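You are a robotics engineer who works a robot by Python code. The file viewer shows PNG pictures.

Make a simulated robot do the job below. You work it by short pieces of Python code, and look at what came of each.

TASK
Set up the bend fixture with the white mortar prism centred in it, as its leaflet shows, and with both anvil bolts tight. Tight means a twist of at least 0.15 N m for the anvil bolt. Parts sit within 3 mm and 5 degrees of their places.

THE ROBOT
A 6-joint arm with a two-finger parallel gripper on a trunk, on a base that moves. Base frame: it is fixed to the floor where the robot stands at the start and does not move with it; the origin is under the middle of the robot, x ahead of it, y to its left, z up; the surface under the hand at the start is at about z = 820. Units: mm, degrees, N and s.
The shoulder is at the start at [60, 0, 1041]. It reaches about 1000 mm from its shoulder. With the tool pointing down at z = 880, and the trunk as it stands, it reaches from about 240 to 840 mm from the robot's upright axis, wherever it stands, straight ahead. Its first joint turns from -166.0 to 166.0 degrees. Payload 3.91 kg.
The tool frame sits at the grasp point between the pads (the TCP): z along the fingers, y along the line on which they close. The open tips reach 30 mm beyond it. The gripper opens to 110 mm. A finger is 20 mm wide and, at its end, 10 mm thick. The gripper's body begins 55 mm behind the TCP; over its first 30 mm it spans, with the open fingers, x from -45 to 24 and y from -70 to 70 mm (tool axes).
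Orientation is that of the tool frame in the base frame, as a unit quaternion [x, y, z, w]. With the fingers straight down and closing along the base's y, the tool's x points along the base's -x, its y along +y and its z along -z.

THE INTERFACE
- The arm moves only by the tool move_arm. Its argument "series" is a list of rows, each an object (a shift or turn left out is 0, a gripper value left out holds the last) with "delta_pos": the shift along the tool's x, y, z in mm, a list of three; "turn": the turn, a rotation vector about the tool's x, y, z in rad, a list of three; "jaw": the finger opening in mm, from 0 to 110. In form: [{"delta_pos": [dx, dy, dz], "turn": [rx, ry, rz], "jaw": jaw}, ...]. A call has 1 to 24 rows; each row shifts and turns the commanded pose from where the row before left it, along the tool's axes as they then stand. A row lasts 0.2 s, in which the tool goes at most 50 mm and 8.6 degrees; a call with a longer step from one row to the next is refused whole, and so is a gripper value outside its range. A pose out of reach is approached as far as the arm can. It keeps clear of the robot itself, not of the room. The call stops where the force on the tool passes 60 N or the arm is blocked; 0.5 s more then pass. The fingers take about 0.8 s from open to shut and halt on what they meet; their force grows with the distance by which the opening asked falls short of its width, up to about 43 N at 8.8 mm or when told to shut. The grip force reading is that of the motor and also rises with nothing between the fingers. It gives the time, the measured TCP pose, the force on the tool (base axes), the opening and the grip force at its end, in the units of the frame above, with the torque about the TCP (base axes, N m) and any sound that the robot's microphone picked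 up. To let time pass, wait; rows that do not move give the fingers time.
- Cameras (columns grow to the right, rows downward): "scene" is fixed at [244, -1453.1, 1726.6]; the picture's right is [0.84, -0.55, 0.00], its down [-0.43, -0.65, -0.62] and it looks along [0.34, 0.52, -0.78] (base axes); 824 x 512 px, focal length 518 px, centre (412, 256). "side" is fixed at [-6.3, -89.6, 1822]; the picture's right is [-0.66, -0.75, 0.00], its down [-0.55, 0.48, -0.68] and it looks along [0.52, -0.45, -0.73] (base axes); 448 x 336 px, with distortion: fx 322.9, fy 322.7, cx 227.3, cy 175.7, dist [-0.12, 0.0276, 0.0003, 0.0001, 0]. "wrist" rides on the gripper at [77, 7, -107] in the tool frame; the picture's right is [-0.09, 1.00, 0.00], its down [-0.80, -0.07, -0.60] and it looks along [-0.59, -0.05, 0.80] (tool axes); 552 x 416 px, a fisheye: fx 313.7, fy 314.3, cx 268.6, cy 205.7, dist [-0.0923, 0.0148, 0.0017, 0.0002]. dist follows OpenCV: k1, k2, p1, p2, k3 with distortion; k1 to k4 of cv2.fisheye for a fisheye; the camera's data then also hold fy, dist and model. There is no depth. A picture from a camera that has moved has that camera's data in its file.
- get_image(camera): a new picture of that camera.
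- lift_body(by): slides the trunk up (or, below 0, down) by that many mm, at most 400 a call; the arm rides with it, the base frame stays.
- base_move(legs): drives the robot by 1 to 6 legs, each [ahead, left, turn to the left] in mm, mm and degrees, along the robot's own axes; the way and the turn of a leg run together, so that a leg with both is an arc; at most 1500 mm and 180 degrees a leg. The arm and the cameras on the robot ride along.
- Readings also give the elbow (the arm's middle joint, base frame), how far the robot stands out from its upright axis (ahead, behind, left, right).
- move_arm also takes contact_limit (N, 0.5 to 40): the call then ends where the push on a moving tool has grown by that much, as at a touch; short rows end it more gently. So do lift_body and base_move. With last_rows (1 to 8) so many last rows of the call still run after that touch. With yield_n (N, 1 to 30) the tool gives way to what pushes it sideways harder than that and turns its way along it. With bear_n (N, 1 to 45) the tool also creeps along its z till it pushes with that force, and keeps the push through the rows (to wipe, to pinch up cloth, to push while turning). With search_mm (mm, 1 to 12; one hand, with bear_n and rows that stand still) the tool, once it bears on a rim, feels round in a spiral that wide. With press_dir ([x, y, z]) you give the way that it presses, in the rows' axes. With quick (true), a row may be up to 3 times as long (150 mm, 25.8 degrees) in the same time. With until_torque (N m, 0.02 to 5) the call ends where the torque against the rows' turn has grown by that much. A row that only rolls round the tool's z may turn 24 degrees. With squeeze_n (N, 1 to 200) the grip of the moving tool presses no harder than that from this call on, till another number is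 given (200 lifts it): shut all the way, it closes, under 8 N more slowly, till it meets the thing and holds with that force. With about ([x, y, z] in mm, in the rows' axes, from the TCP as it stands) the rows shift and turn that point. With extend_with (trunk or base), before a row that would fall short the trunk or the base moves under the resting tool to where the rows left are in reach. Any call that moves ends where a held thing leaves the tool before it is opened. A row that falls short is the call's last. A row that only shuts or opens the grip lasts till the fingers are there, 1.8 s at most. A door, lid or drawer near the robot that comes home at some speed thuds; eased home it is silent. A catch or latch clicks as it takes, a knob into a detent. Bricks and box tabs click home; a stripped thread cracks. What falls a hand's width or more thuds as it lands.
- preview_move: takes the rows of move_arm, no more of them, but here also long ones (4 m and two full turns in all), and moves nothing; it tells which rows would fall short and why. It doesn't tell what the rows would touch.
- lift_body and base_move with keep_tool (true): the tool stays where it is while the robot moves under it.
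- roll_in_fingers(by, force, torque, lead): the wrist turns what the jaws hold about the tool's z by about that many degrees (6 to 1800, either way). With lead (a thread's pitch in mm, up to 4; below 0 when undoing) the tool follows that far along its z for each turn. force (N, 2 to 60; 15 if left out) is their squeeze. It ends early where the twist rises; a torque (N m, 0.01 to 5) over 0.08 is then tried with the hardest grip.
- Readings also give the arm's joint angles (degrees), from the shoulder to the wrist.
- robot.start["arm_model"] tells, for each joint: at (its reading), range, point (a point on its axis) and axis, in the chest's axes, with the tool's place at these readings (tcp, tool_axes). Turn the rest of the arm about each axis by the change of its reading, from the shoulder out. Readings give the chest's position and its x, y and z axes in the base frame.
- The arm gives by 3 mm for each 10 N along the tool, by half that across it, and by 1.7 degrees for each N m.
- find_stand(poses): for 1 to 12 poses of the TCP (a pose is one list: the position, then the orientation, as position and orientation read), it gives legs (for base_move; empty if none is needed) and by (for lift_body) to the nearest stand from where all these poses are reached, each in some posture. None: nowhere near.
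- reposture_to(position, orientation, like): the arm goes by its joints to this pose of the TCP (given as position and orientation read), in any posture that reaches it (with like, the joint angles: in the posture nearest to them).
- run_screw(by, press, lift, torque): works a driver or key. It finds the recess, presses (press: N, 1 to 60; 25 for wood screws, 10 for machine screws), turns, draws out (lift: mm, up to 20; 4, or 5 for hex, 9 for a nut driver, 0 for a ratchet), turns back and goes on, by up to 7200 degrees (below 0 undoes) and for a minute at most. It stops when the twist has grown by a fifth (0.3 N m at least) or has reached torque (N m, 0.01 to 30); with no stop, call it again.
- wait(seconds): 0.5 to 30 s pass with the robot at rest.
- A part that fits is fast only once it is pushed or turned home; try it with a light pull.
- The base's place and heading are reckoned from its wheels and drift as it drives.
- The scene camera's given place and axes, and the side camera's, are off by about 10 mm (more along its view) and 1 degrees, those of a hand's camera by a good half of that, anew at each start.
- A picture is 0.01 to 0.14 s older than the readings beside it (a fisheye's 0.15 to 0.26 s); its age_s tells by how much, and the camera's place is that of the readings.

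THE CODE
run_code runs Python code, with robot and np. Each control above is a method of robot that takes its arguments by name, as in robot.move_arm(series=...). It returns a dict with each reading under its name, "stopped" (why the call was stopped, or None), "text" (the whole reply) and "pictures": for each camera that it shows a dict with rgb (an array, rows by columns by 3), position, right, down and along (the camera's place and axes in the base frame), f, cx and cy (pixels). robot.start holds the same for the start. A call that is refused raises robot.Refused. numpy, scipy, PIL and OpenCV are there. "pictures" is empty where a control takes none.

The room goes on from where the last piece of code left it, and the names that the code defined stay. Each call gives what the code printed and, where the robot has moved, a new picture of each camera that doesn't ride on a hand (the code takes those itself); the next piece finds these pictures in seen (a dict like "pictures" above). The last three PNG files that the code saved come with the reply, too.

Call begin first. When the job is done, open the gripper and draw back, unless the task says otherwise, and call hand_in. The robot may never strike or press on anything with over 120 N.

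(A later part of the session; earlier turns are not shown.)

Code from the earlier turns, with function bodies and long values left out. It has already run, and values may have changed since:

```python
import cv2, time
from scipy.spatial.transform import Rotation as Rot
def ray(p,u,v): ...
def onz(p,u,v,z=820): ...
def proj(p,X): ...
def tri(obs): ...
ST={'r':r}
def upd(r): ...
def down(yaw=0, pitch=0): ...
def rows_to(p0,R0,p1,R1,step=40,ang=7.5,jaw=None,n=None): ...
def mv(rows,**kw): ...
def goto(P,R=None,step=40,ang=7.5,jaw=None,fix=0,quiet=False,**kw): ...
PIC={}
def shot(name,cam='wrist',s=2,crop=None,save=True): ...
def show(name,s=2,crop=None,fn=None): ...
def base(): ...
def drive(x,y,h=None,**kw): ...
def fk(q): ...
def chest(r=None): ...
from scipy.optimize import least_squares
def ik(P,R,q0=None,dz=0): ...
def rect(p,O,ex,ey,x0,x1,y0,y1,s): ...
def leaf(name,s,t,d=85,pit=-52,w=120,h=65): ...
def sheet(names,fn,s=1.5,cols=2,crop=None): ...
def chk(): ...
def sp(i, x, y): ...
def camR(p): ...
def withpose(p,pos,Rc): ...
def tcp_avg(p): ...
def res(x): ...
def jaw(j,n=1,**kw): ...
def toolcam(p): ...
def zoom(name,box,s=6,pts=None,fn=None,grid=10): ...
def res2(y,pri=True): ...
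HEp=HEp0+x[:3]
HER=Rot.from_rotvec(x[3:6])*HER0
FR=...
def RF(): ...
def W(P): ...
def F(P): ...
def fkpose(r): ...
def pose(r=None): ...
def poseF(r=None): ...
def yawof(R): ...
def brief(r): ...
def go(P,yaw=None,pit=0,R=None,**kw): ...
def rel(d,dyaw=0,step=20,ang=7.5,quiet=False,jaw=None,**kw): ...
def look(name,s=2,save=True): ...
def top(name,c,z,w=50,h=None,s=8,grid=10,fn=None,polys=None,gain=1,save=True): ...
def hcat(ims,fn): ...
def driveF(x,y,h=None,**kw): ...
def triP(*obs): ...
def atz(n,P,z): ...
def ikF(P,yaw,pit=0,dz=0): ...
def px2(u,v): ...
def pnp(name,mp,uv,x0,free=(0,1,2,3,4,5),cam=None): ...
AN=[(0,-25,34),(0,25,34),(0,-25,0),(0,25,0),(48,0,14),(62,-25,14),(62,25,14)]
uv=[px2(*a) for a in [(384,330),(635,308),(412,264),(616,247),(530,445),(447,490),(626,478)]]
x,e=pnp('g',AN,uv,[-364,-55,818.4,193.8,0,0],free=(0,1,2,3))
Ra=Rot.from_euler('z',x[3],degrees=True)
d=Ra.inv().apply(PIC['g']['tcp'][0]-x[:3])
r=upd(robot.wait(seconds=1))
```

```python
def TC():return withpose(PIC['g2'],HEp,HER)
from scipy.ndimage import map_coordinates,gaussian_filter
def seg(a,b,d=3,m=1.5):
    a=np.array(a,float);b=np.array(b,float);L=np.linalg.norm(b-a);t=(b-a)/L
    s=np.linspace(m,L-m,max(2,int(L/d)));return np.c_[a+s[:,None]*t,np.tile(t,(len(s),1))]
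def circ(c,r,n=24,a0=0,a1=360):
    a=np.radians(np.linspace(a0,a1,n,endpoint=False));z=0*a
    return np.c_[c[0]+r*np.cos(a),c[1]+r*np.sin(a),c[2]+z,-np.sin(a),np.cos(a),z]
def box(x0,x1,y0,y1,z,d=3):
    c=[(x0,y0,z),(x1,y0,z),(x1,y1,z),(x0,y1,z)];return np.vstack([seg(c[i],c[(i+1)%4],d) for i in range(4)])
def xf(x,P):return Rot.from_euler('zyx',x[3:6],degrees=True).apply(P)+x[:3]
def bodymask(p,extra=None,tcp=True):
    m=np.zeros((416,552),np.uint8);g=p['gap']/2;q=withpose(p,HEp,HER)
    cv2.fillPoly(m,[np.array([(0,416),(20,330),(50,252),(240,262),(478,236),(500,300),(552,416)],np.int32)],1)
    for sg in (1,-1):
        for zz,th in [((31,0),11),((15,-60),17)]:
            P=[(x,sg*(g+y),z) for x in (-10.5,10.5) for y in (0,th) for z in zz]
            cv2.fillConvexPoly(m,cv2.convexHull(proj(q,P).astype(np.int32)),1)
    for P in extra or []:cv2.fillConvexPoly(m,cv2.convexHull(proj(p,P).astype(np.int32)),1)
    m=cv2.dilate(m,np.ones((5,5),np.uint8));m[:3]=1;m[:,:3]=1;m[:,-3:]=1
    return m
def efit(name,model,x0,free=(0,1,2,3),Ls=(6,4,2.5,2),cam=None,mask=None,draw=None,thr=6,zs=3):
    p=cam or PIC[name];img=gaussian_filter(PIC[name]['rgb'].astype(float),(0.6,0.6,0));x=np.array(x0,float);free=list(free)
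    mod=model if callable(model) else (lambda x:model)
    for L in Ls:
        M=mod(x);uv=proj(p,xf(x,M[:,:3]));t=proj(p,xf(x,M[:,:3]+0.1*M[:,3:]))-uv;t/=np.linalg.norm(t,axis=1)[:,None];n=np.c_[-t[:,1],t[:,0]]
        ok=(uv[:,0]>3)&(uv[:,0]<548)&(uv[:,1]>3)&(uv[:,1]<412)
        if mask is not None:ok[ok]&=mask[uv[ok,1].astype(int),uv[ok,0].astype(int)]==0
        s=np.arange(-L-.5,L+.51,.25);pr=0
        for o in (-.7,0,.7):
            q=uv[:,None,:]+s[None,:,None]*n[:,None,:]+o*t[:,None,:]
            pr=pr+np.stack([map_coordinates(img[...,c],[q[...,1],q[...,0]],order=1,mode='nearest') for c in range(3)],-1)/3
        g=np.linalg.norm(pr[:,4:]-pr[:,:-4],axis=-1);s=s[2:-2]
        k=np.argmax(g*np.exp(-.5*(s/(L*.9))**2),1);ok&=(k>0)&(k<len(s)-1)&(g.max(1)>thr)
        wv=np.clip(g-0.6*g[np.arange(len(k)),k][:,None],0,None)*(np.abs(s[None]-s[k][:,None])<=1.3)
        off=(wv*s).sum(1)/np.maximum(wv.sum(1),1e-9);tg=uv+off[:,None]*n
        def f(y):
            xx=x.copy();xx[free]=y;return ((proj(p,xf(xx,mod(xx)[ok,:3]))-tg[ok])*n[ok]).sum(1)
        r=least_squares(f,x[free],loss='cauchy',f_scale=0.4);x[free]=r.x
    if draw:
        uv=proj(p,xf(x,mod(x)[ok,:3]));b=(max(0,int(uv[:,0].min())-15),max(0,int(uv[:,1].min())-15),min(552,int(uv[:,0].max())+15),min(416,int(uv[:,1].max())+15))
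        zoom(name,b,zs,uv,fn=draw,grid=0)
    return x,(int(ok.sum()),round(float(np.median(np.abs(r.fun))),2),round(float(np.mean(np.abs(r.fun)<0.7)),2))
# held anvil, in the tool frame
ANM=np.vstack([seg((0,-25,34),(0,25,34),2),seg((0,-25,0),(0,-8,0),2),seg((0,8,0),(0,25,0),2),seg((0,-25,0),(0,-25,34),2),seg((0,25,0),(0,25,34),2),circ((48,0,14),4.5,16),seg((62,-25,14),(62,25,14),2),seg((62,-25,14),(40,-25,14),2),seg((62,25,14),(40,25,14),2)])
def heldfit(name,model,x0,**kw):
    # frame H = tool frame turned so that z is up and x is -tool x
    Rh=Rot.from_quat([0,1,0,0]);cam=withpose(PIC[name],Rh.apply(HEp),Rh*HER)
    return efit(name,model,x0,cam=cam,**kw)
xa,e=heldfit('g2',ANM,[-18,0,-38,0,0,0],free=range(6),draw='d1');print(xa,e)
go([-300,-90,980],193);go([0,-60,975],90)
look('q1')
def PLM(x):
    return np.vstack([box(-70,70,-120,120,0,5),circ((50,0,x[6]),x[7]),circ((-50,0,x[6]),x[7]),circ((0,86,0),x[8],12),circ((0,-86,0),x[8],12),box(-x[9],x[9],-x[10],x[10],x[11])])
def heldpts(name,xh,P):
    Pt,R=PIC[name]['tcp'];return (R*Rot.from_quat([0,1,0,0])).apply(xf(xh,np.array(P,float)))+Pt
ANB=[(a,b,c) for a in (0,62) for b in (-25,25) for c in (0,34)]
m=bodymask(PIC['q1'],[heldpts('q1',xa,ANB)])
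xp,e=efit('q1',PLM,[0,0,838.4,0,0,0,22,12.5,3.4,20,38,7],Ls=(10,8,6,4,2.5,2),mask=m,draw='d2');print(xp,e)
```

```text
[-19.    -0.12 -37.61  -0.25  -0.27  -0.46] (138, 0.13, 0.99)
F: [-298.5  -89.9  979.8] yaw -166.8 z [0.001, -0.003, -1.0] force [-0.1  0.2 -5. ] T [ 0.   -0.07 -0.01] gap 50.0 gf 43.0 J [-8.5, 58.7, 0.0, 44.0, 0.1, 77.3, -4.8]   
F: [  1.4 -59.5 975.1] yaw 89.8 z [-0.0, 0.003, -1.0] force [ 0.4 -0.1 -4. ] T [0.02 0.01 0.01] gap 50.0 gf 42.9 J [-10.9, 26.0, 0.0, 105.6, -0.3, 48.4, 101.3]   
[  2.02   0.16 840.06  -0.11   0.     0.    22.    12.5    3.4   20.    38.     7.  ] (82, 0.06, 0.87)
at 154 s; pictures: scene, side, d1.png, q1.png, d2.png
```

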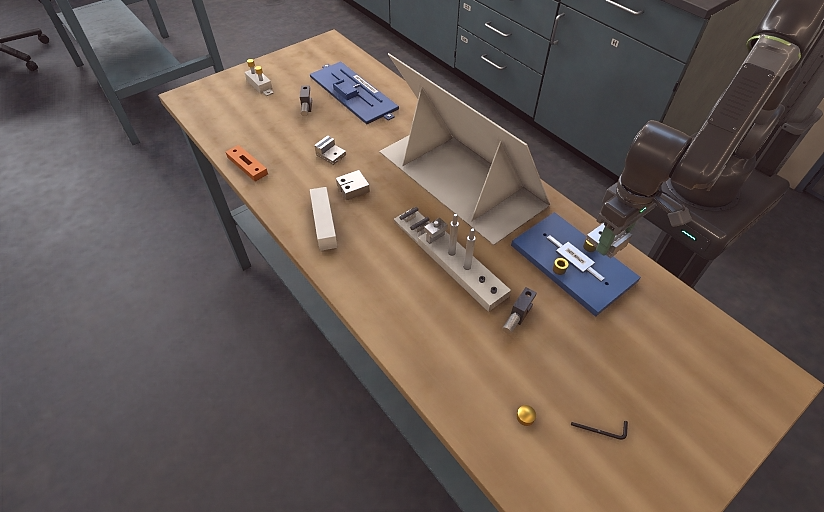

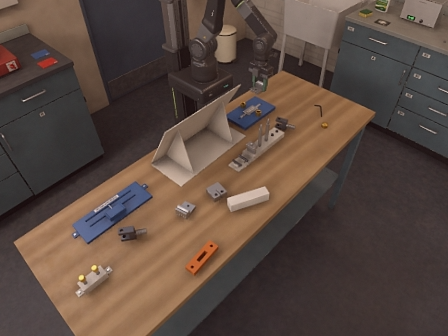

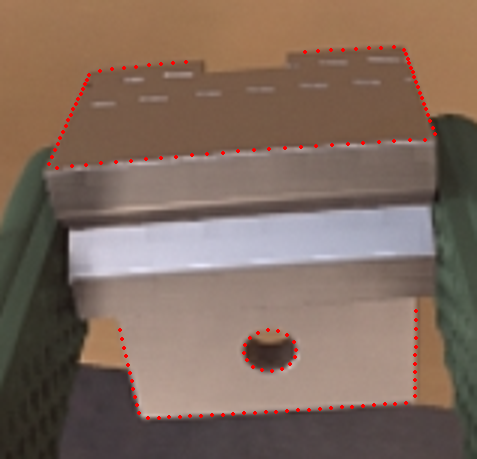

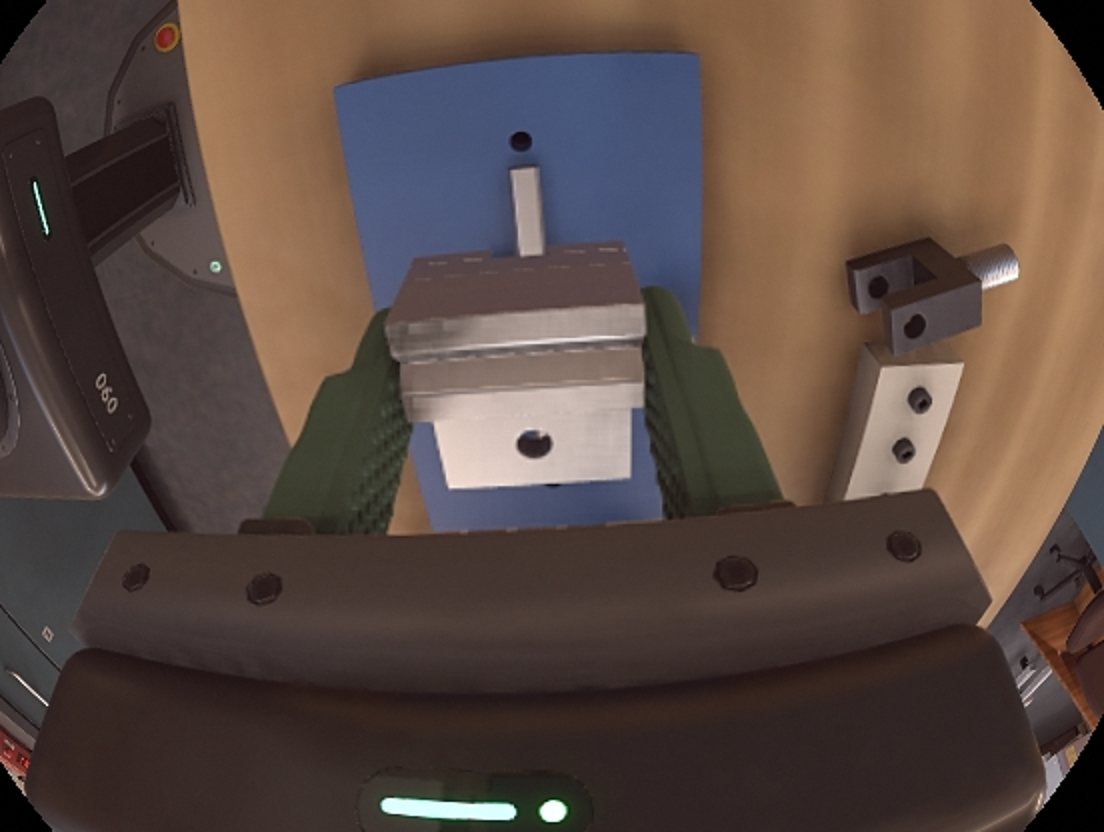

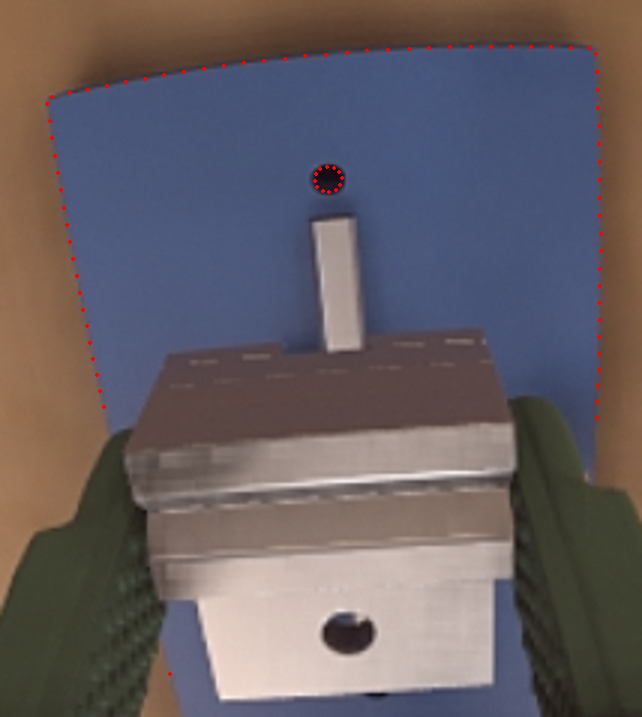

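```python
FR0=dict(FR)
def PLM(x):
    return np.vstack([box(-70,70,-120,120,0,5),circ((50,0,x[6]),x[7]),circ((-50,0,x[6]),x[7]),circ((0,x[12],0),x[8],12),circ((0,-x[12],0),x[8],12),box(-x[9],x[9],-x[10],x[10],x[11]),
      np.array([[sx*x[13],sy*y,x[14],0,1,0] for sx in(1,-1) for sy in (1,-1) for y in range(42,76,3)])])
for n in ['p1','p2','p3','p4','p5','p6']:
    p=PIC[n];P,R=tcp_avg(p);P,R=F(P),RF().inv()*R
    q=withpose(p,P+R.apply(HEp),R*HER);q['tcp']=(P,R);q['gap']=109.6;PIC[n+'F']=q
    x,e=efit(n+'F',PLM,[0,0,838.4,0,0,0,22,12.5,4,20,38,7,86,5,4],free=range(15),Ls=(3,2.5,2,2),mask=bodymask(q),draw='d'+n if n in('p2','p3') else None);print(x,e)
```

```text
Traceback (most recent call last):
  File "code29", line 9, in <module>
    x,e=efit(n+'F',PLM,[0,0,838.4,0,0,0,22,12.5,4,20,38,7,86,5,4],free=range(15),Ls=(3,2.5,2,2),mask=bodymask(q),draw='d'+n if n in('p2','p3') else None);print(x,e)
        ~~~~^^^^^^^^^^^^^^^^^^^^^^^^^^^^^^^^^^^^^^^^^^^^^^^^^^^^^^^^^^^^^^^^^^^^^^^^^^^^^^^^^^^^^^^^^^^^^^^^^^^^^^^^^^^^^^^^^^^^^^^^^^^^^^^^^^^^^^^^^^^^^
  File "code28", line 40, in efit
    r=least_squares(f,x[free],loss='cauchy',f_scale=0.4);x[free]=r.x
  File "code28", line 39, in f
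    xx=x.copy();xx[free]=y;return ((proj(p,xf(xx,mod(xx)[ok,:3]))-tg[ok])*n[ok]).sum(1)
                                                 ~~~~~~~^^^^^^^
IndexError: boolean index did not match indexed array along axis 0; size of axis is 346 but size of corresponding boolean axis is 348
at 154 s; pictures: none, as the robot has not moved
```

```python
def boxn(x0,x1,y0,y1,z,nx,ny):
    out=[]
    for t in np.linspace(.06,.94,nx):out+=[[x0+t*(x1-x0),y,z,1,0,0] for y in (y0,y1)]
    for t in np.linspace(.04,.96,ny):out+=[[x,y0+t*(y1-y0),z,0,1,0] for x in (x0,x1)]
    return np.array(out,float)
def PLM(x):
    return np.vstack([box(-70,70,-120,120,0,5),circ((50,0,x[6]),x[7]),circ((-50,0,x[6]),x[7]),circ((0,x[12],0),x[8],12),circ((0,-x[12],0),x[8],12),boxn(-x[9],x[9],-x[10],x[10],x[11],12,22),
      np.array([[sx*x[13],sy*y,x[14],0,1,0] for sx in(1,-1) for sy in (1,-1) for y in range(42,76,3)])])
for n in ['p1','p2','p3','p4','p5','p6']:
    p=PIC[n];P,R=tcp_avg(p);P,R=F(P),RF().inv()*R
    q=withpose(p,P+R.apply(HEp),R*HER);q['tcp']=(P,R);q['gap']=109.6;PIC[n+'F']=q
    x,e=efit(n+'F',PLM,[0,0,838.4,0,0,0,22,12.5,4,20,38,7,86,5,4],free=range(15),Ls=(3,2.5,2,2),mask=bodymask(q),draw='d'+n if n in('p2','p3') else None);print(x,e)
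```

```text
[  0.07  -0.23 839.27  -0.07  -0.25   0.09  22.02  14.01   4.04  20.02  37.76   6.56  86.05   5.41   3.43] (298, 0.12, 0.99)
[  0.31  -0.3  840.03  -0.13  -0.29   0.18  21.83  14.03   4.15  19.84  37.59   6.87  86.12   4.72   4.5 ] (276, 0.1, 0.99)
[ -0.17   0.21 839.39  -0.15  -0.19   0.29  22.21  13.99   3.91  20.01  37.63   6.65  86.03   5.4    3.62] (319, 0.08, 0.99)
[  0.77  -0.24 838.98  -0.22  -0.34   0.06  22.28  14.04   4.04  19.67  37.44   6.87  85.85   4.93   3.9 ] (293, 0.1, 0.97)
[  0.26  -0.11 839.83  -0.18  -0.14  -0.22  22.15  14.04   3.98  19.67  37.41   6.8   85.87   4.67   4.98] (293, 0.09, 0.98)
[  0.01  -0.16 839.55  -0.16   0.01  -0.19  22.19  14.05   4.04  19.61  37.23   6.91  85.9    4.59   4.33] (296, 0.08, 0.93)
at 154 s; pictures: dp2.png, dp3.png
```

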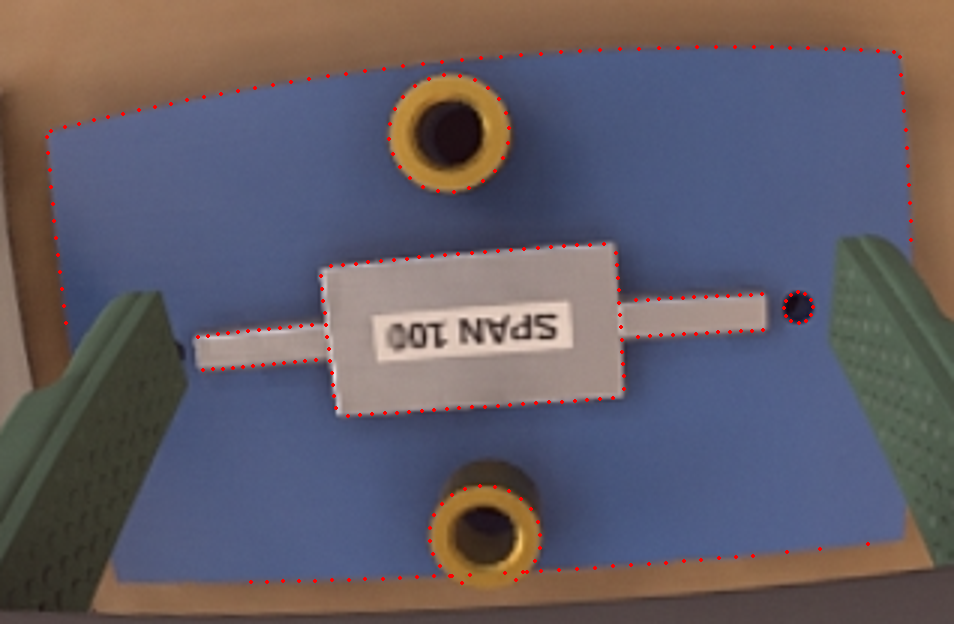

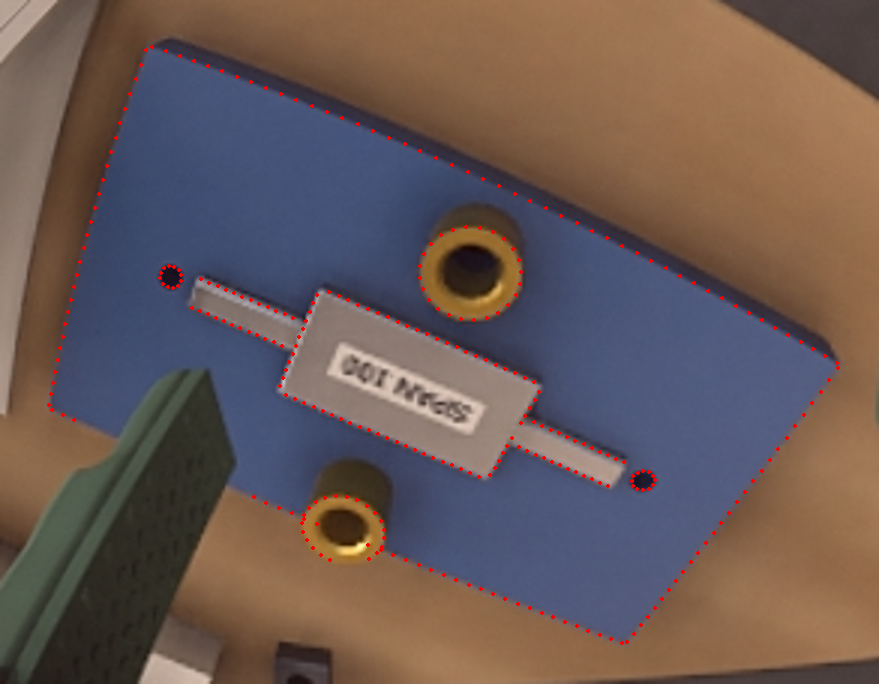

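```python
PD=[22,14,4,19.9,37.6,6.8,86,5,4]
PLM0=PLM(np.r_[np.zeros(6),PD])
XP=np.array([2,0.2,839.5,-0.1,0,0.])
def locate(name,extra=None,x0=None,draw=None,Ls=(6,4,2.5,2),free=(0,1,2,3),model=None):
    x,e=efit(name,PLM0 if model is None else model,XP if x0 is None else x0,Ls=Ls,mask=bodymask(PIC[name],extra),draw=draw,free=free);return x,e
def inplate(xp,P):return Rot.from_euler('zyx',xp[3:6],degrees=True).inv().apply(np.array(P)-xp[:3])
def anvilstate(name,draw=None):
    global xa
    xa,e1=heldfit(name,ANM,xa,free=range(6),Ls=(2.5,2))
    xp,e=locate(name,[heldpts(name,xa,ANB)],draw=draw)
    A=inplate(xp,heldpts(name,xa,[(0,0,0),(48,0,0),(0,25,0),(0,-25,0)]))
    d=A[1]-A[0];print('held',xa,e1,'plate',xp,e);print('face',A[0],'hole',A[1],'ang %.2f'%np.degrees(np.arctan2(d[1],d[0])),'roll dz',(A[2]-A[3])[2].round(2))
    return A,xp
go([2,20,930],90);look('q2',save=False);anvilstate('q2')
go([2,59.5,895],90,contact_limit=10);look('q3');A,xp=anvilstate('q3',draw='d2')
```

```text
F: [  2.8  19.2 930.4] yaw 90.0 z [0.001, 0.003, -1.0] force [ 0.3 -0.6 -5.6] T [-0.04  0.01  0.  ] gap 50.0 gf 43.0 J [0.9, 31.9, 0.0, 106.9, -0.3, 41.3, 89.3]   
held [-19.27  -0.1  -36.94  -0.08   0.18  -0.23] (136, 0.13, 0.96) plate [  1.86  -0.1  840.32  -0.1    0.     0.  ] (153, 0.16, 0.9)
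face [ 0.64 -0.59 53.66] hole [ 0.66 47.41 53.69] ang 89.98 roll dz -0.24
F: [ -0.5  60.8 894.9] yaw 89.9 z [-0.002, -0.005, -1.0] force [ 0.2 -0.4 -5.2] T [-0.06 -0.02  0.  ] gap 50.0 gf 43.3 J [7.2, 37.5, 0.0, 105.7, 0.5, 36.6, 82.4]   
held [-19.29  -0.21 -37.     0.01   0.3   -0.34] (125, 0.14, 0.94) plate [  1.86   0.31 839.8   -0.15   0.     0.  ] (140, 0.24, 0.89)
face [-2.53 41.12 18.24] hole [-2.58 89.12 17.74] ang 90.06 roll dz -0.21
at 159 s; pictures: scene, side, q3.png, d2.png
```

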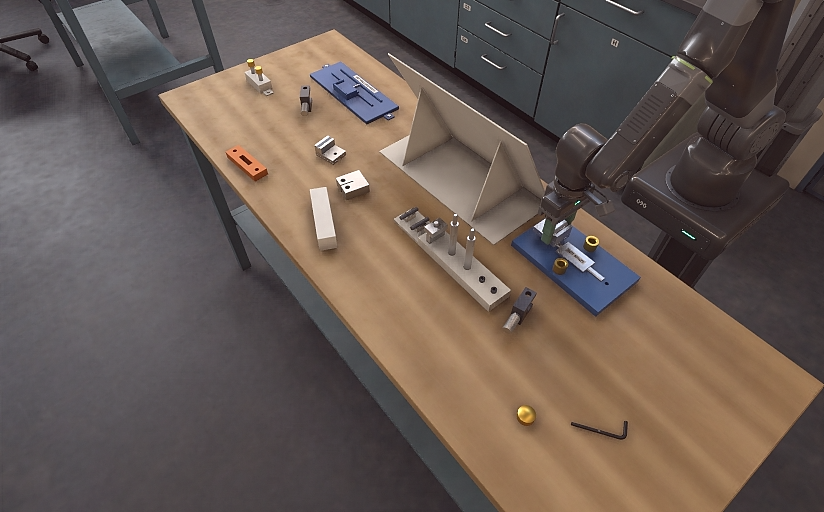

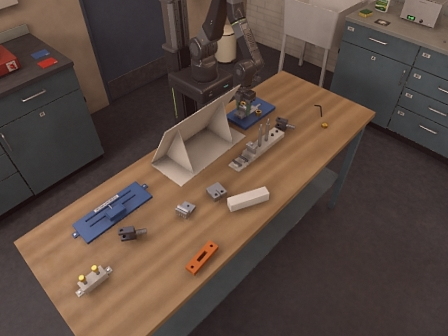

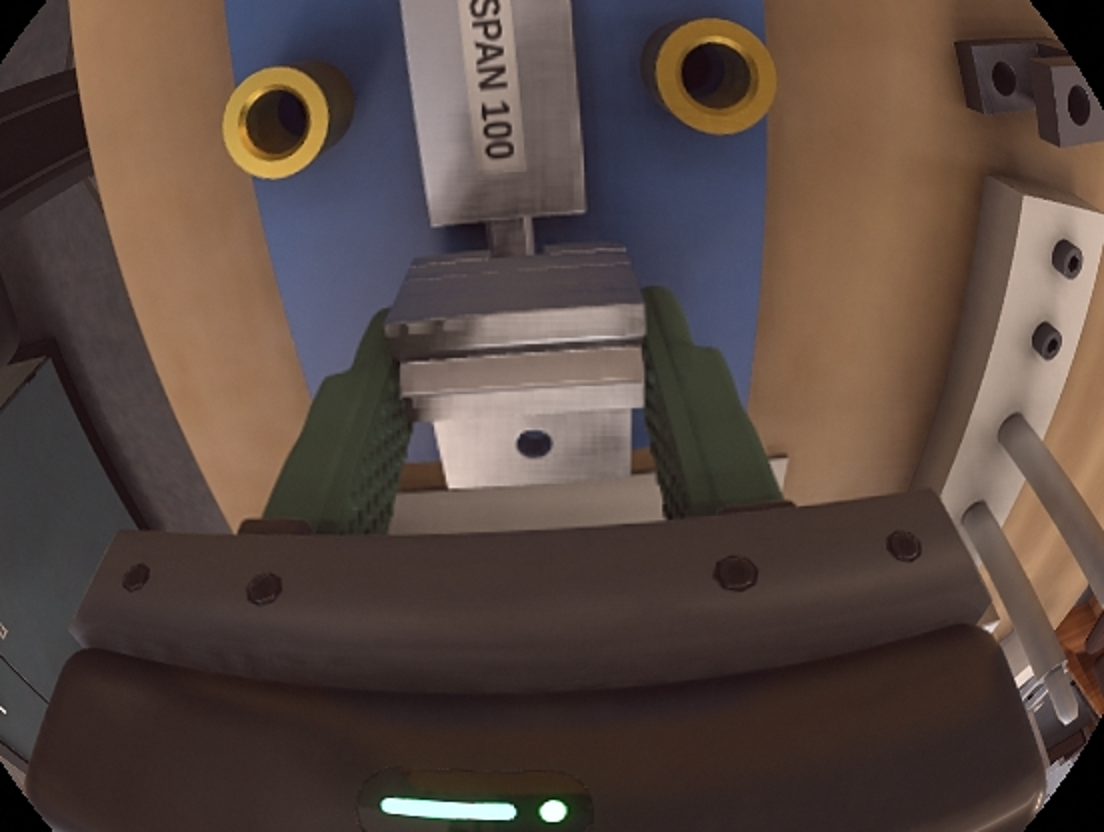

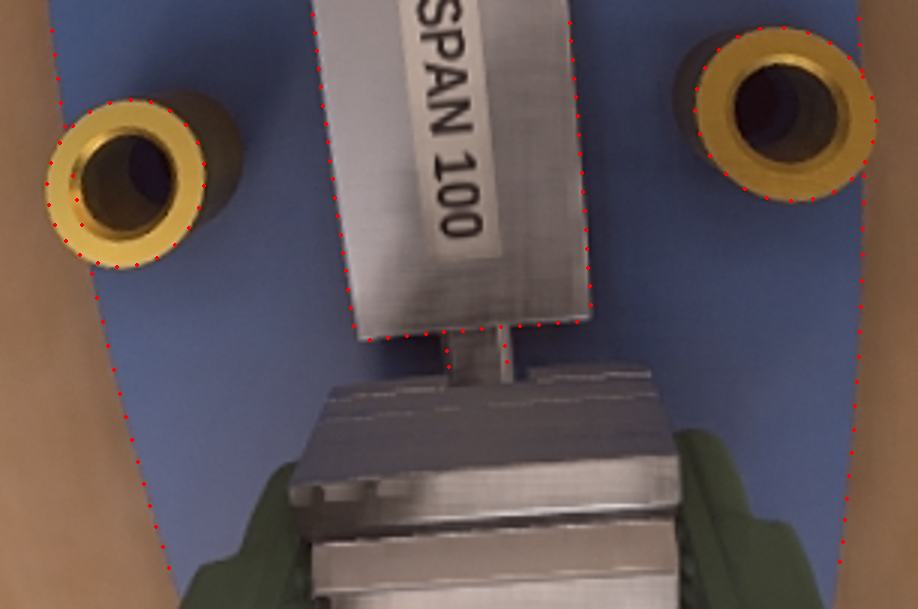

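```python
rel([2.5,-1.3,-9]);look('q4',save=False);A,xp=anvilstate('q4')
rel([-A[0,0],39.5-A[0,1],0]);look('q4',save=False);A,xp=anvilstate('q4')
r=rel([0,0,-A[0,2]-2],step=1.5,contact_limit=7);look('q5');A,xp=anvilstate('q5');brief(ST['r'])
```

```text
F: [  2.1  58.  885. ] yaw 89.9 z [-0.003, -0.005, -1.0] force [ 0.7 -0.2 -4.7] T [-0.03 -0.01 -0.02] gap 50.0 gf 42.9 J [6.9, 38.6, 0.0, 106.5, 0.5, 34.7, 82.7]   
held [-19.33  -0.17 -36.88   0.     0.26  -0.25] (136, 0.14, 0.94) plate [  1.61   0.12 839.57  -0.15   0.     0.  ] (139, 0.22, 0.93)
face [ 0.02 38.65  8.27] hole [-0.02 86.64  7.85] ang 90.05 roll dz -0.05
F: [  1.9  59.1 884.9] yaw 89.9 z [-0.003, -0.005, -1.0] force [ 0.3 -0.2 -5.2] T [-0.07  0.   -0.01] gap 50.0 gf 43.0 J [7.1, 38.7, 0.0, 106.3, 0.5, 34.8, 82.5]   
held [-19.33  -0.17 -36.88  -0.01   0.25  -0.28] (136, 0.13, 0.95) plate [  1.61   0.29 839.38  -0.2    0.     0.  ] (137, 0.27, 0.9)
face [-0.15 39.78  8.26] hole [-0.19 87.78  7.85] ang 90.05 roll dz -0.15
F: [  2.4  60.  876.2] yaw 89.8 z [0.001, -0.001, -1.0] force [-1.1  1.1 -5.6] T [0.02 0.05 0.  ] gap 50.0 gf 43.3 J [7.0, 39.9, 0.0, 106.6, 0.1, 33.5, 83.0] STOP: stopped in row 7: the force on the tool changed by as much as was asked; the commanded pose now lies on the row's line, as far along as the tool got ["stopped in row 7: the force on the tool changed by as much as was asked; the commanded pose now lies on the row's line, as far along as the tool got"]
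held [-19.34  -0.15 -36.87  -0.02   0.24  -0.29] (125, 0.16, 0.92) plate [  1.47   0.34 839.77  -0.19   0.     0.  ] (125, 0.25, 0.86)
face [ 0.38 40.17 -0.36] hole [ 0.36 88.17 -0.62] ang 90.02 roll dz -0.21
F: [  2.1  60.2 876.5] yaw 89.9 z [-0.001, -0.001, -1.0] force [-0.9 -0.8 -4.3] T [-0.04  0.05  0.07] gap 50.0 gf 43.3 J [7.0, 39.8, 0.0, 106.6, 0.1, 33.4, 82.9]   ['mean force: [-0.72, -0.11, -4.59]']
at 163 s; pictures: scene, side, q5.png
```

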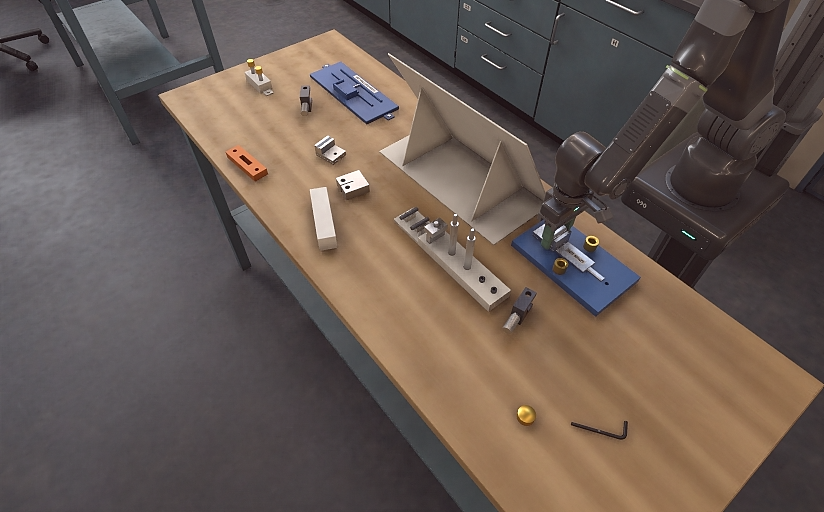

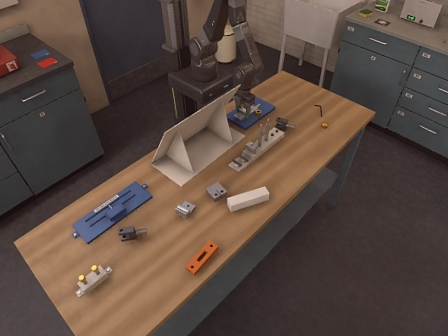

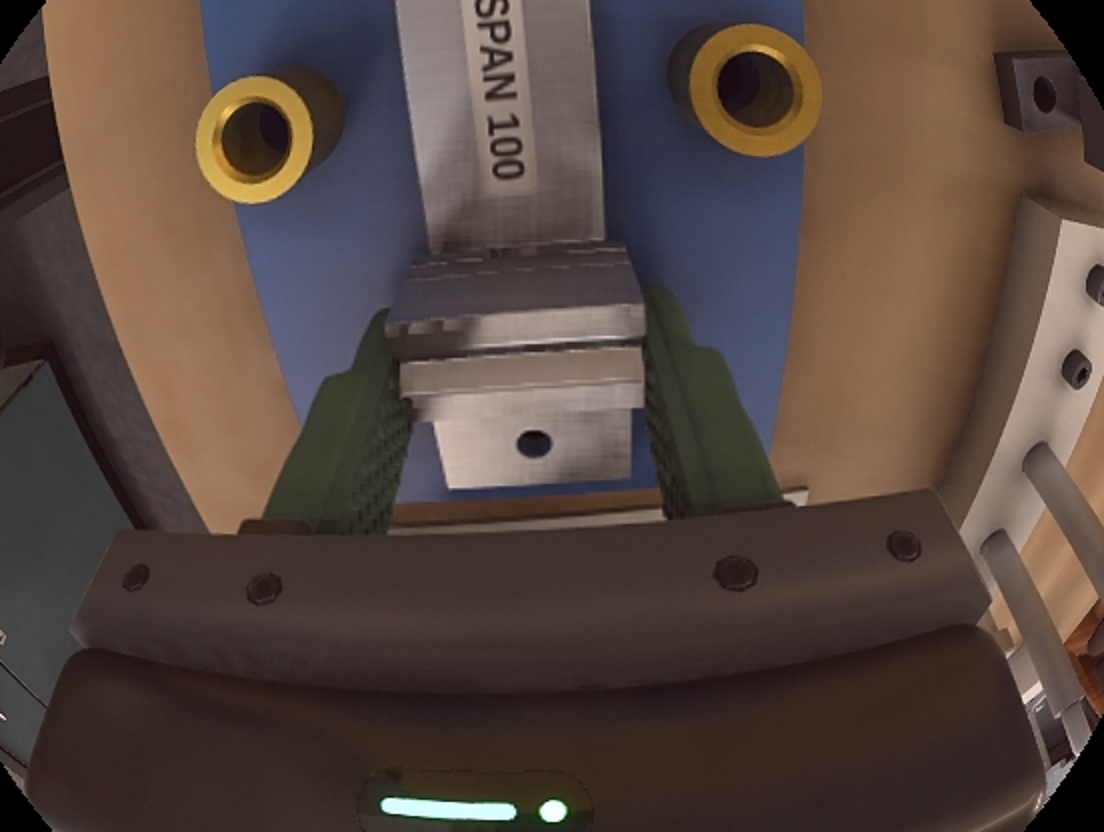

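```python
r=rel([-0.3,-2.3,0],step=0.5,contact_limit=6);look('q5',save=False);A,xp=anvilstate('q5');brief(ST['r'])
```

```text
F: [  1.6  57.7 876. ] yaw 89.8 z [0.001, -0.001, -1.0] force [ 1.1  1.1 -3.9] T [ 0.02  0.01 -0.04] gap 50.0 gf 42.9 J [6.7, 39.9, 0.0, 106.6, 0.1, 33.5, 83.3]   
held [-19.34  -0.17 -36.85  -0.     0.26  -0.31] (124, 0.14, 0.93) plate [  1.51   0.01 839.33  -0.21   0.     0.  ] (126, 0.22, 0.86)
face [-0.21 38.04 -0.31] hole [-0.23 86.04 -0.56] ang 90.02 roll dz -0.32
F: [  1.3  57.8 876.1] yaw 89.8 z [0.001, -0.001, -1.0] force [ 0.5  0.5 -4.5] T [ 0.02  0.04 -0.02] gap 50.0 gf 42.8 J [6.7, 39.9, 0.0, 106.5, 0.1, 33.6, 83.3]   ['mean force: [0.38, -0.15, -4.44]']
at 165 s; pictures: scene, side
```

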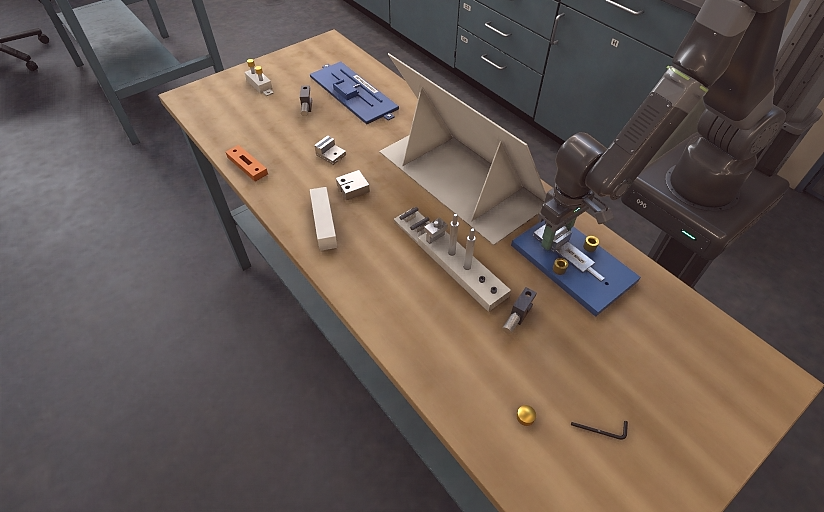

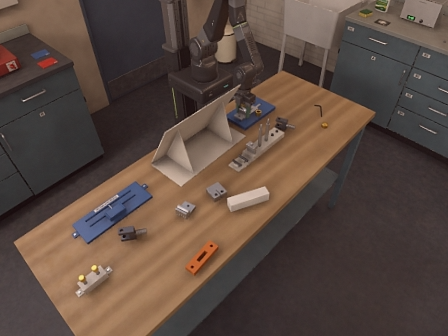

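```python
r=rel([0,0,-1.2],step=0.4);r=upd(robot.wait(seconds=.5));brief(r)
r=jaw(66);brief(r)
rel([0,0,60]);look('q6')
xp,e=locate('q6',[xf(np.r_[XP[:2]+[0,38],839.5,90,0,0],ANB)]);print(xp,e)
x,e=efit('q6',ANM,np.r_[xp[:3]+[0,38,0],90,0,0],mask=bodymask(PIC['q6']),draw='d1');print(inplate(xp,x[:3]),x[3]-xp[3],e)
```

```text
F: [  1.2  57.9 876.2] yaw 89.9 z [0.002, -0.0, -1.0] force [-0.1  0.1 -5.2] T [-0.02 -0.05  0.03] gap 50.0 gf 43.1 J [6.7, 39.9, 0.0, 106.5, 0.0, 33.6, 83.3]   
F: [  1.2  57.5 876.2] yaw 89.9 z [0.002, -0.0, -1.0] force [ 1.7  0.4 -4.2] T [ 0.   -0.08 -0.04] gap 50.0 gf 42.5 J [6.6, 39.9, 0.0, 106.5, 0.0, 33.6, 83.4]   ['mean force: [0.53, 0.59, -4.34]']
F: [  1.4  57.5 875.7] yaw 89.9 z [-0.004, -0.007, -1.0] force [-0.2  0.8 -0.7] T [ 0.   -0.04  0.  ] gap 65.9 gf 0.1 J [6.8, 40.0, 0.0, 106.5, 0.7, 33.4, 82.7]   ['mean force: [0.53, 0.64, -0.69]']
F: [  0.4  55.9 935.3] yaw 89.9 z [-0.005, -0.007, -1.0] force [ 0.3  0.9 -0.5] T [-0.   -0.01  0.02] gap 65.9 gf 0.1 J [6.7, 32.1, 0.0, 104.8, 0.6, 42.9, 82.8]   
[  1.64  -0.74 839.62  -0.15   0.     0.  ] (134, 0.15, 0.96)
[-0.09 38.38 -1.35] 90.06133832437237 (132, 0.14, 0.88)
at 169 s; pictures: scene, side, q6.png, d1.png
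```

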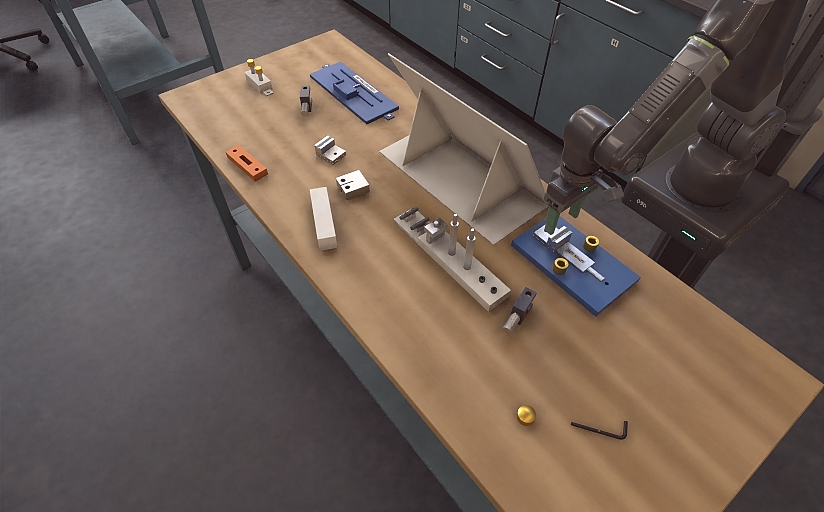

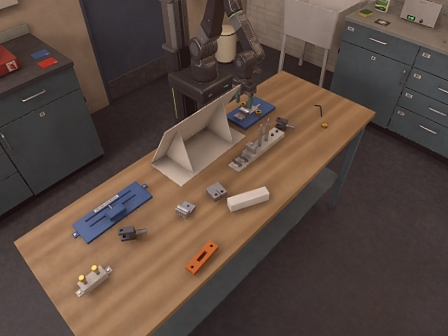

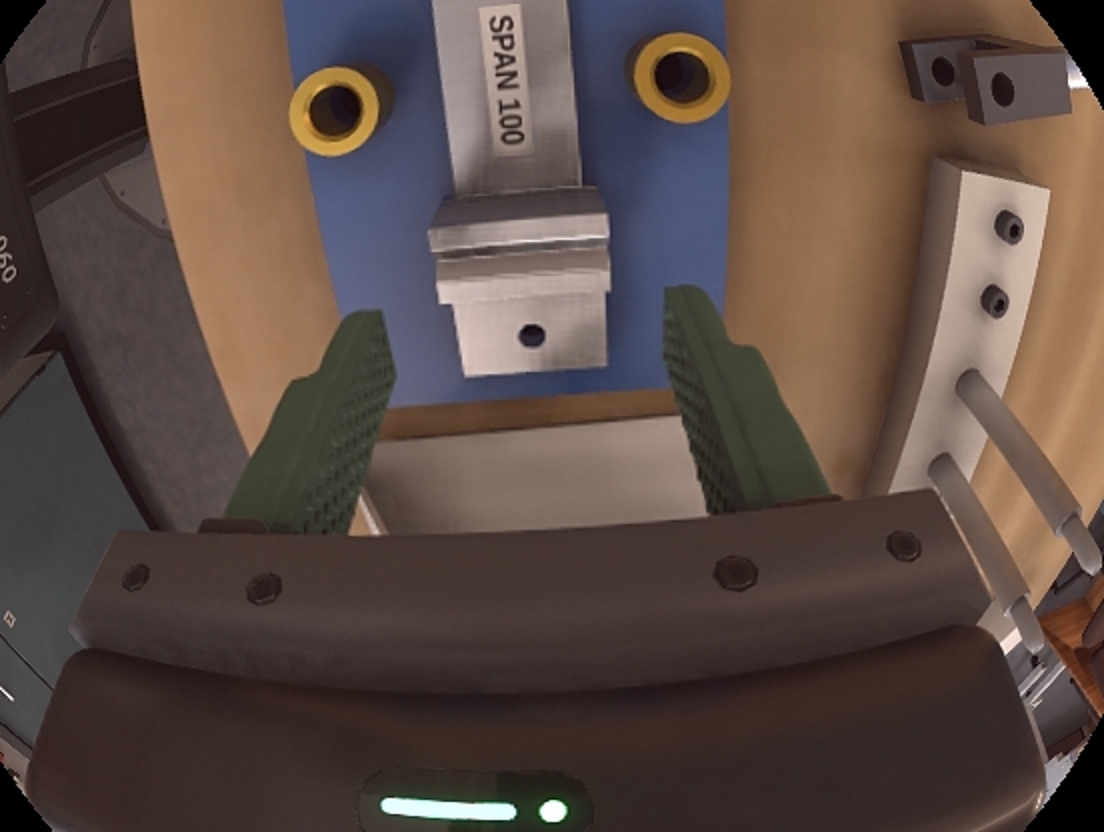

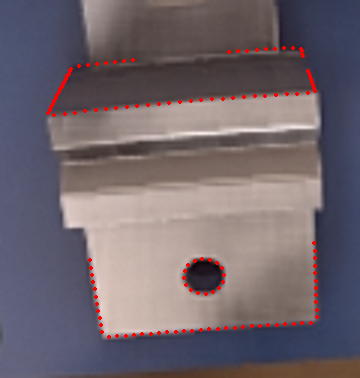

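```python
go([0,-40,1000],90);go([80,-60,1190],180,jaw=80)
driveF(490,-50);driveF(490,450);driveF(490,950,180)
go([0,830,1130],200);look('a7')
```

```text
F: [   1.8  -38.7 1001.3] yaw 90.4 z [0.002, 0.006, -1.0] force [ 0.1 -0.8  0.1] T [ 0.02 -0.02  0.  ] gap 65.9 gf 0.0 J [-7.9, 23.0, 0.0, 103.9, -0.4, 53.3, 97.6]   
F: [  79.8  -60.9 1189.9] yaw 179.6 z [-0.005, -0.005, -1.0] force [-0.4 -0.6 -0.3] T [ 0.06 -0.    0.01] gap 80.0 gf 0.1 J [-13.5, -0.5, 0.0, 95.7, 0.2, 84.5, 13.8]   
base [1338.3, -1062.2, -168.1] [1338.4, -1062.2, -168.1] None
baseF [490.   -49.71   0.  ] 179.75381491166928
base [1239.3, -585.0, -168.1] [1237.0, -582.4, -167.8] None
baseF [491.83 440.68   0.  ] 180.05381491166926
base [1125.3, -85.0, -167.5] [1125.3, -85.0, -167.5] None
baseF [487.28 950.45   0.  ] 180.35381491166928
F: [   0.8  832.5 1129.8] yaw -160.2 z [-0.003, 0.002, -1.0] force [0.7 0.3 0.4] T [-0.    0.03 -0.03] gap 80.0 gf 0.1 J [-23.7, 20.0, 0.0, 83.7, -0.2, 76.2, 4.3]
at 185 s; pictures: scene, side, a7.png
```

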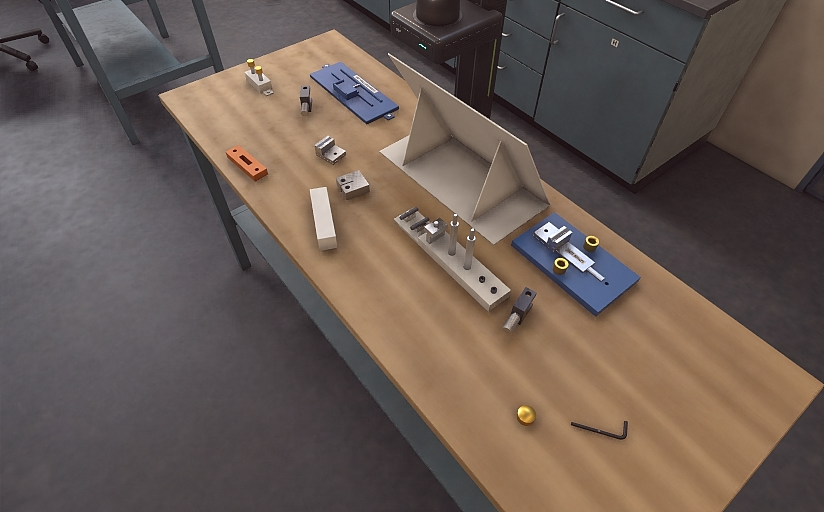

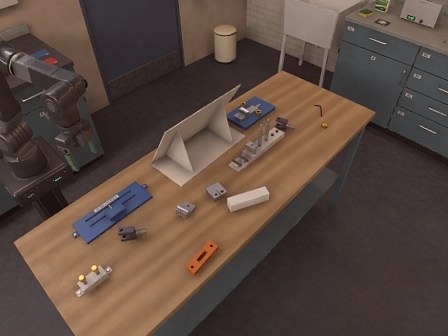

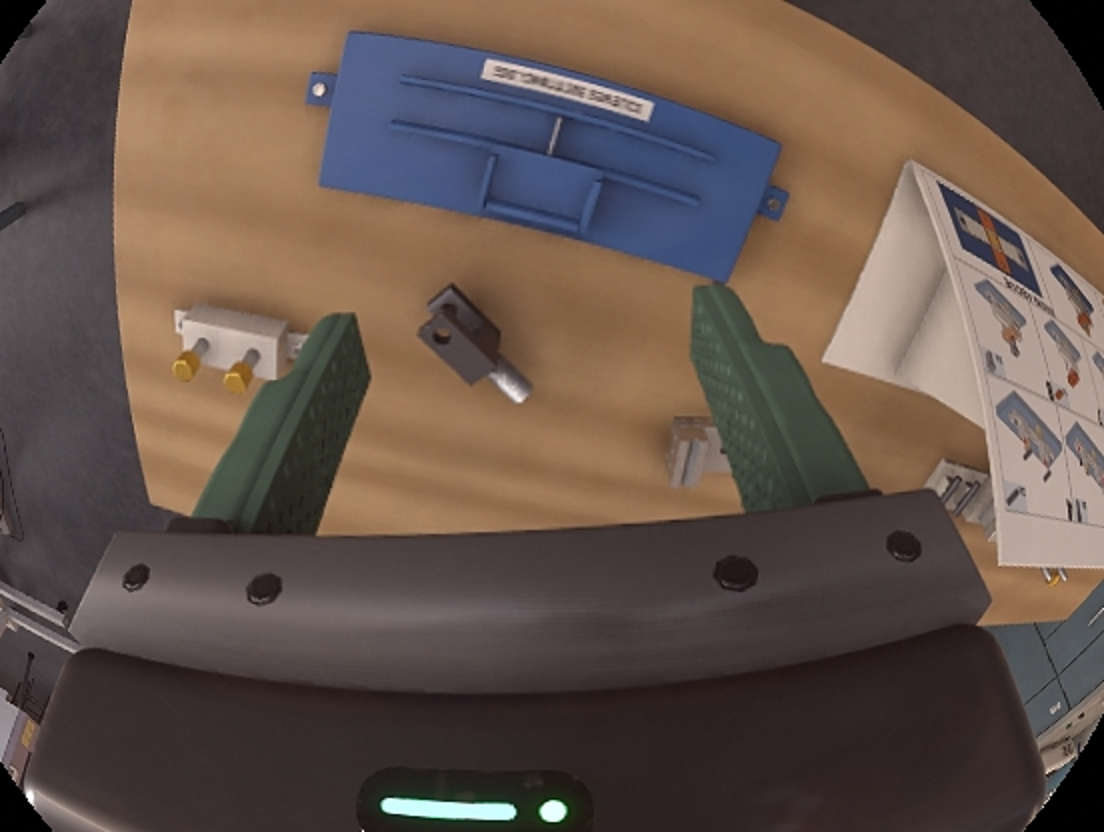

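```python
p=PIC['a7']
for u,v,z in [(912,160,822),(823,361,822),(1001,565,1077),(685,456,852),(470,350,850),(730,283,830)]:print(onz(p,*px2(u,v),z))
go([-190,760,1050],250)
go([-225,720,950],280);look('a8')
```

```text
[ 85.17 558.28 822.  ]
[-105.73  555.62  822.  ]
[ -72.18  541.96 1077.  ]
[-209.36  650.55  852.  ]
[-159.56  837.52  850.  ]
[-64.98 668.62 830.  ]
F: [-190.1  757.4 1047.3] yaw -109.6 z [0.006, -0.002, -1.0] force [ 0.7 -0.4  0.3] T [-0.02  0.   -0.02] gap 80.0 gf 0.0 J [-22.7, 50.0, 0.0, 49.5, 0.3, 80.6, -47.4]   
F: [-224.9  721.7  949.8] yaw -79.8 z [-0.006, 0.003, -1.0] force [ 0.3  0.1 -0.1] T [0.04 0.02 0.01] gap 80.0 gf 0.0 J [-24.5, 61.0, 0.0, 44.5, -0.3, 74.1, -75.3]
at 189 s; pictures: scene, side, a8.png
```

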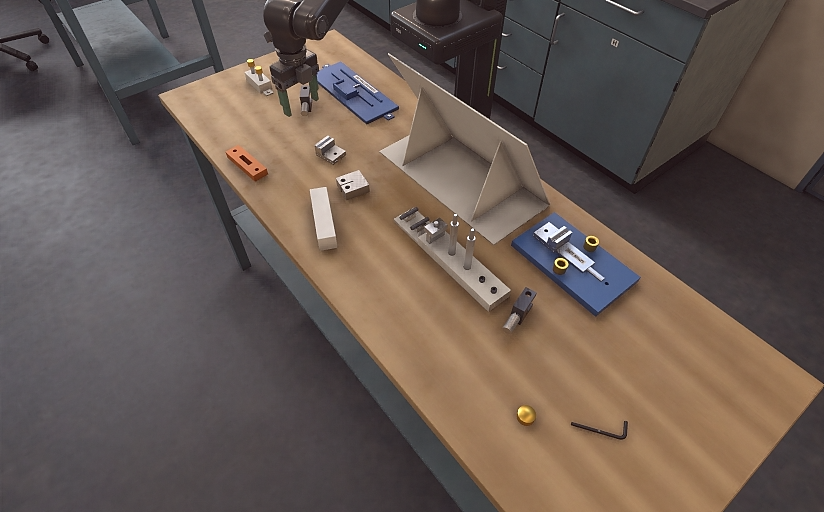

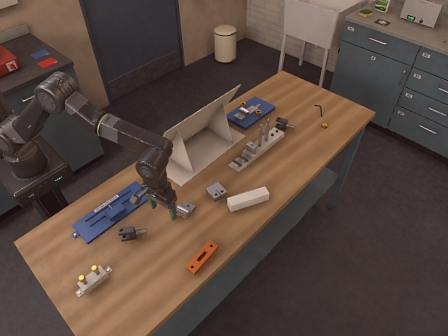

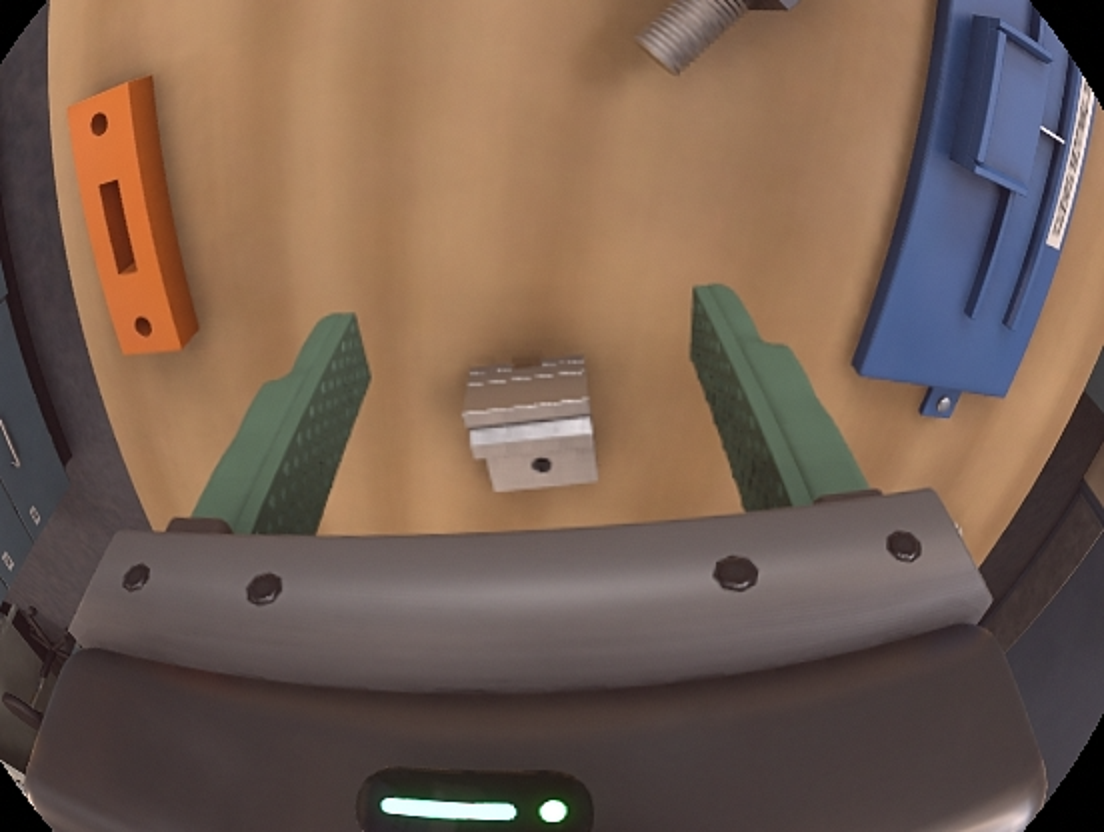

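```python
uv=[px2(*a) for a in [(463,414),(589,401),(470,368),(584,358),(542,465),(495,491),(597,481)]]
x,e=pnp('a8',AN,uv,[-210,660,818.4,280,0,0],free=(0,1,2,3));print(x,e)
x,e=efit('a8',ANM,x,Ls=(2,2));print(x,e)
G=xf(x,[19,0,38.5]);print(G)
go(G+[0,0,45],x[3],jaw=72);look('g',save=False)
x,e=efit('g',ANM,x,Ls=(5,3,2),mask=bodymask(PIC['g']));print(x,e)
G=xf(x,[19,0,38.5]);r=rel(G-PIC['g']['tcp'][0],dyaw=((x[3]-yawof(PIC['g']['tcp'][1])+180)%360-180),contact_limit=8)
look('g');x,e=efit('g',ANM,x,Ls=(5,3,2),mask=bodymask(PIC['g']));print(x,e,inplate(x,PIC['g']['tcp'][0]))
```

```text
[-222.25  649.64  815.47  283.1     0.      0.  ] 0.46
[-222.83  651.94  817.54  283.42    0.      0.  ] (130, 0.18, 0.91)
[-218.42  633.46  856.04]
F: [-218.   630.4  901.1] yaw -76.6 z [0.011, -0.002, -1.0] force [-0.6  0.6 -0.2] T [-0.02  0.    0.02] gap 71.9 gf 0.1 J [-31.1, 68.9, 0.0, 36.1, 0.4, 75.4, -72.1]   
[-221.93  651.89  818.35  283.61    0.      0.  ] (127, 0.15, 0.84)
F: [-217.6  636.   858.6] yaw -76.6 z [0.011, -0.003, -1.0] force [-0.7 -0.4 -0.4] T [ 0.01 -0.01  0.  ] gap 71.9 gf 0.0 J [-30.7, 71.5, 0.0, 37.8, 0.5, 71.0, -72.5]   
[-221.37  652.25  818.44  283.43    0.      0.  ] (127, 0.16, 0.98) [16.65 -0.65 39.58]
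at 193 s; pictures: scene, side, g.png
```

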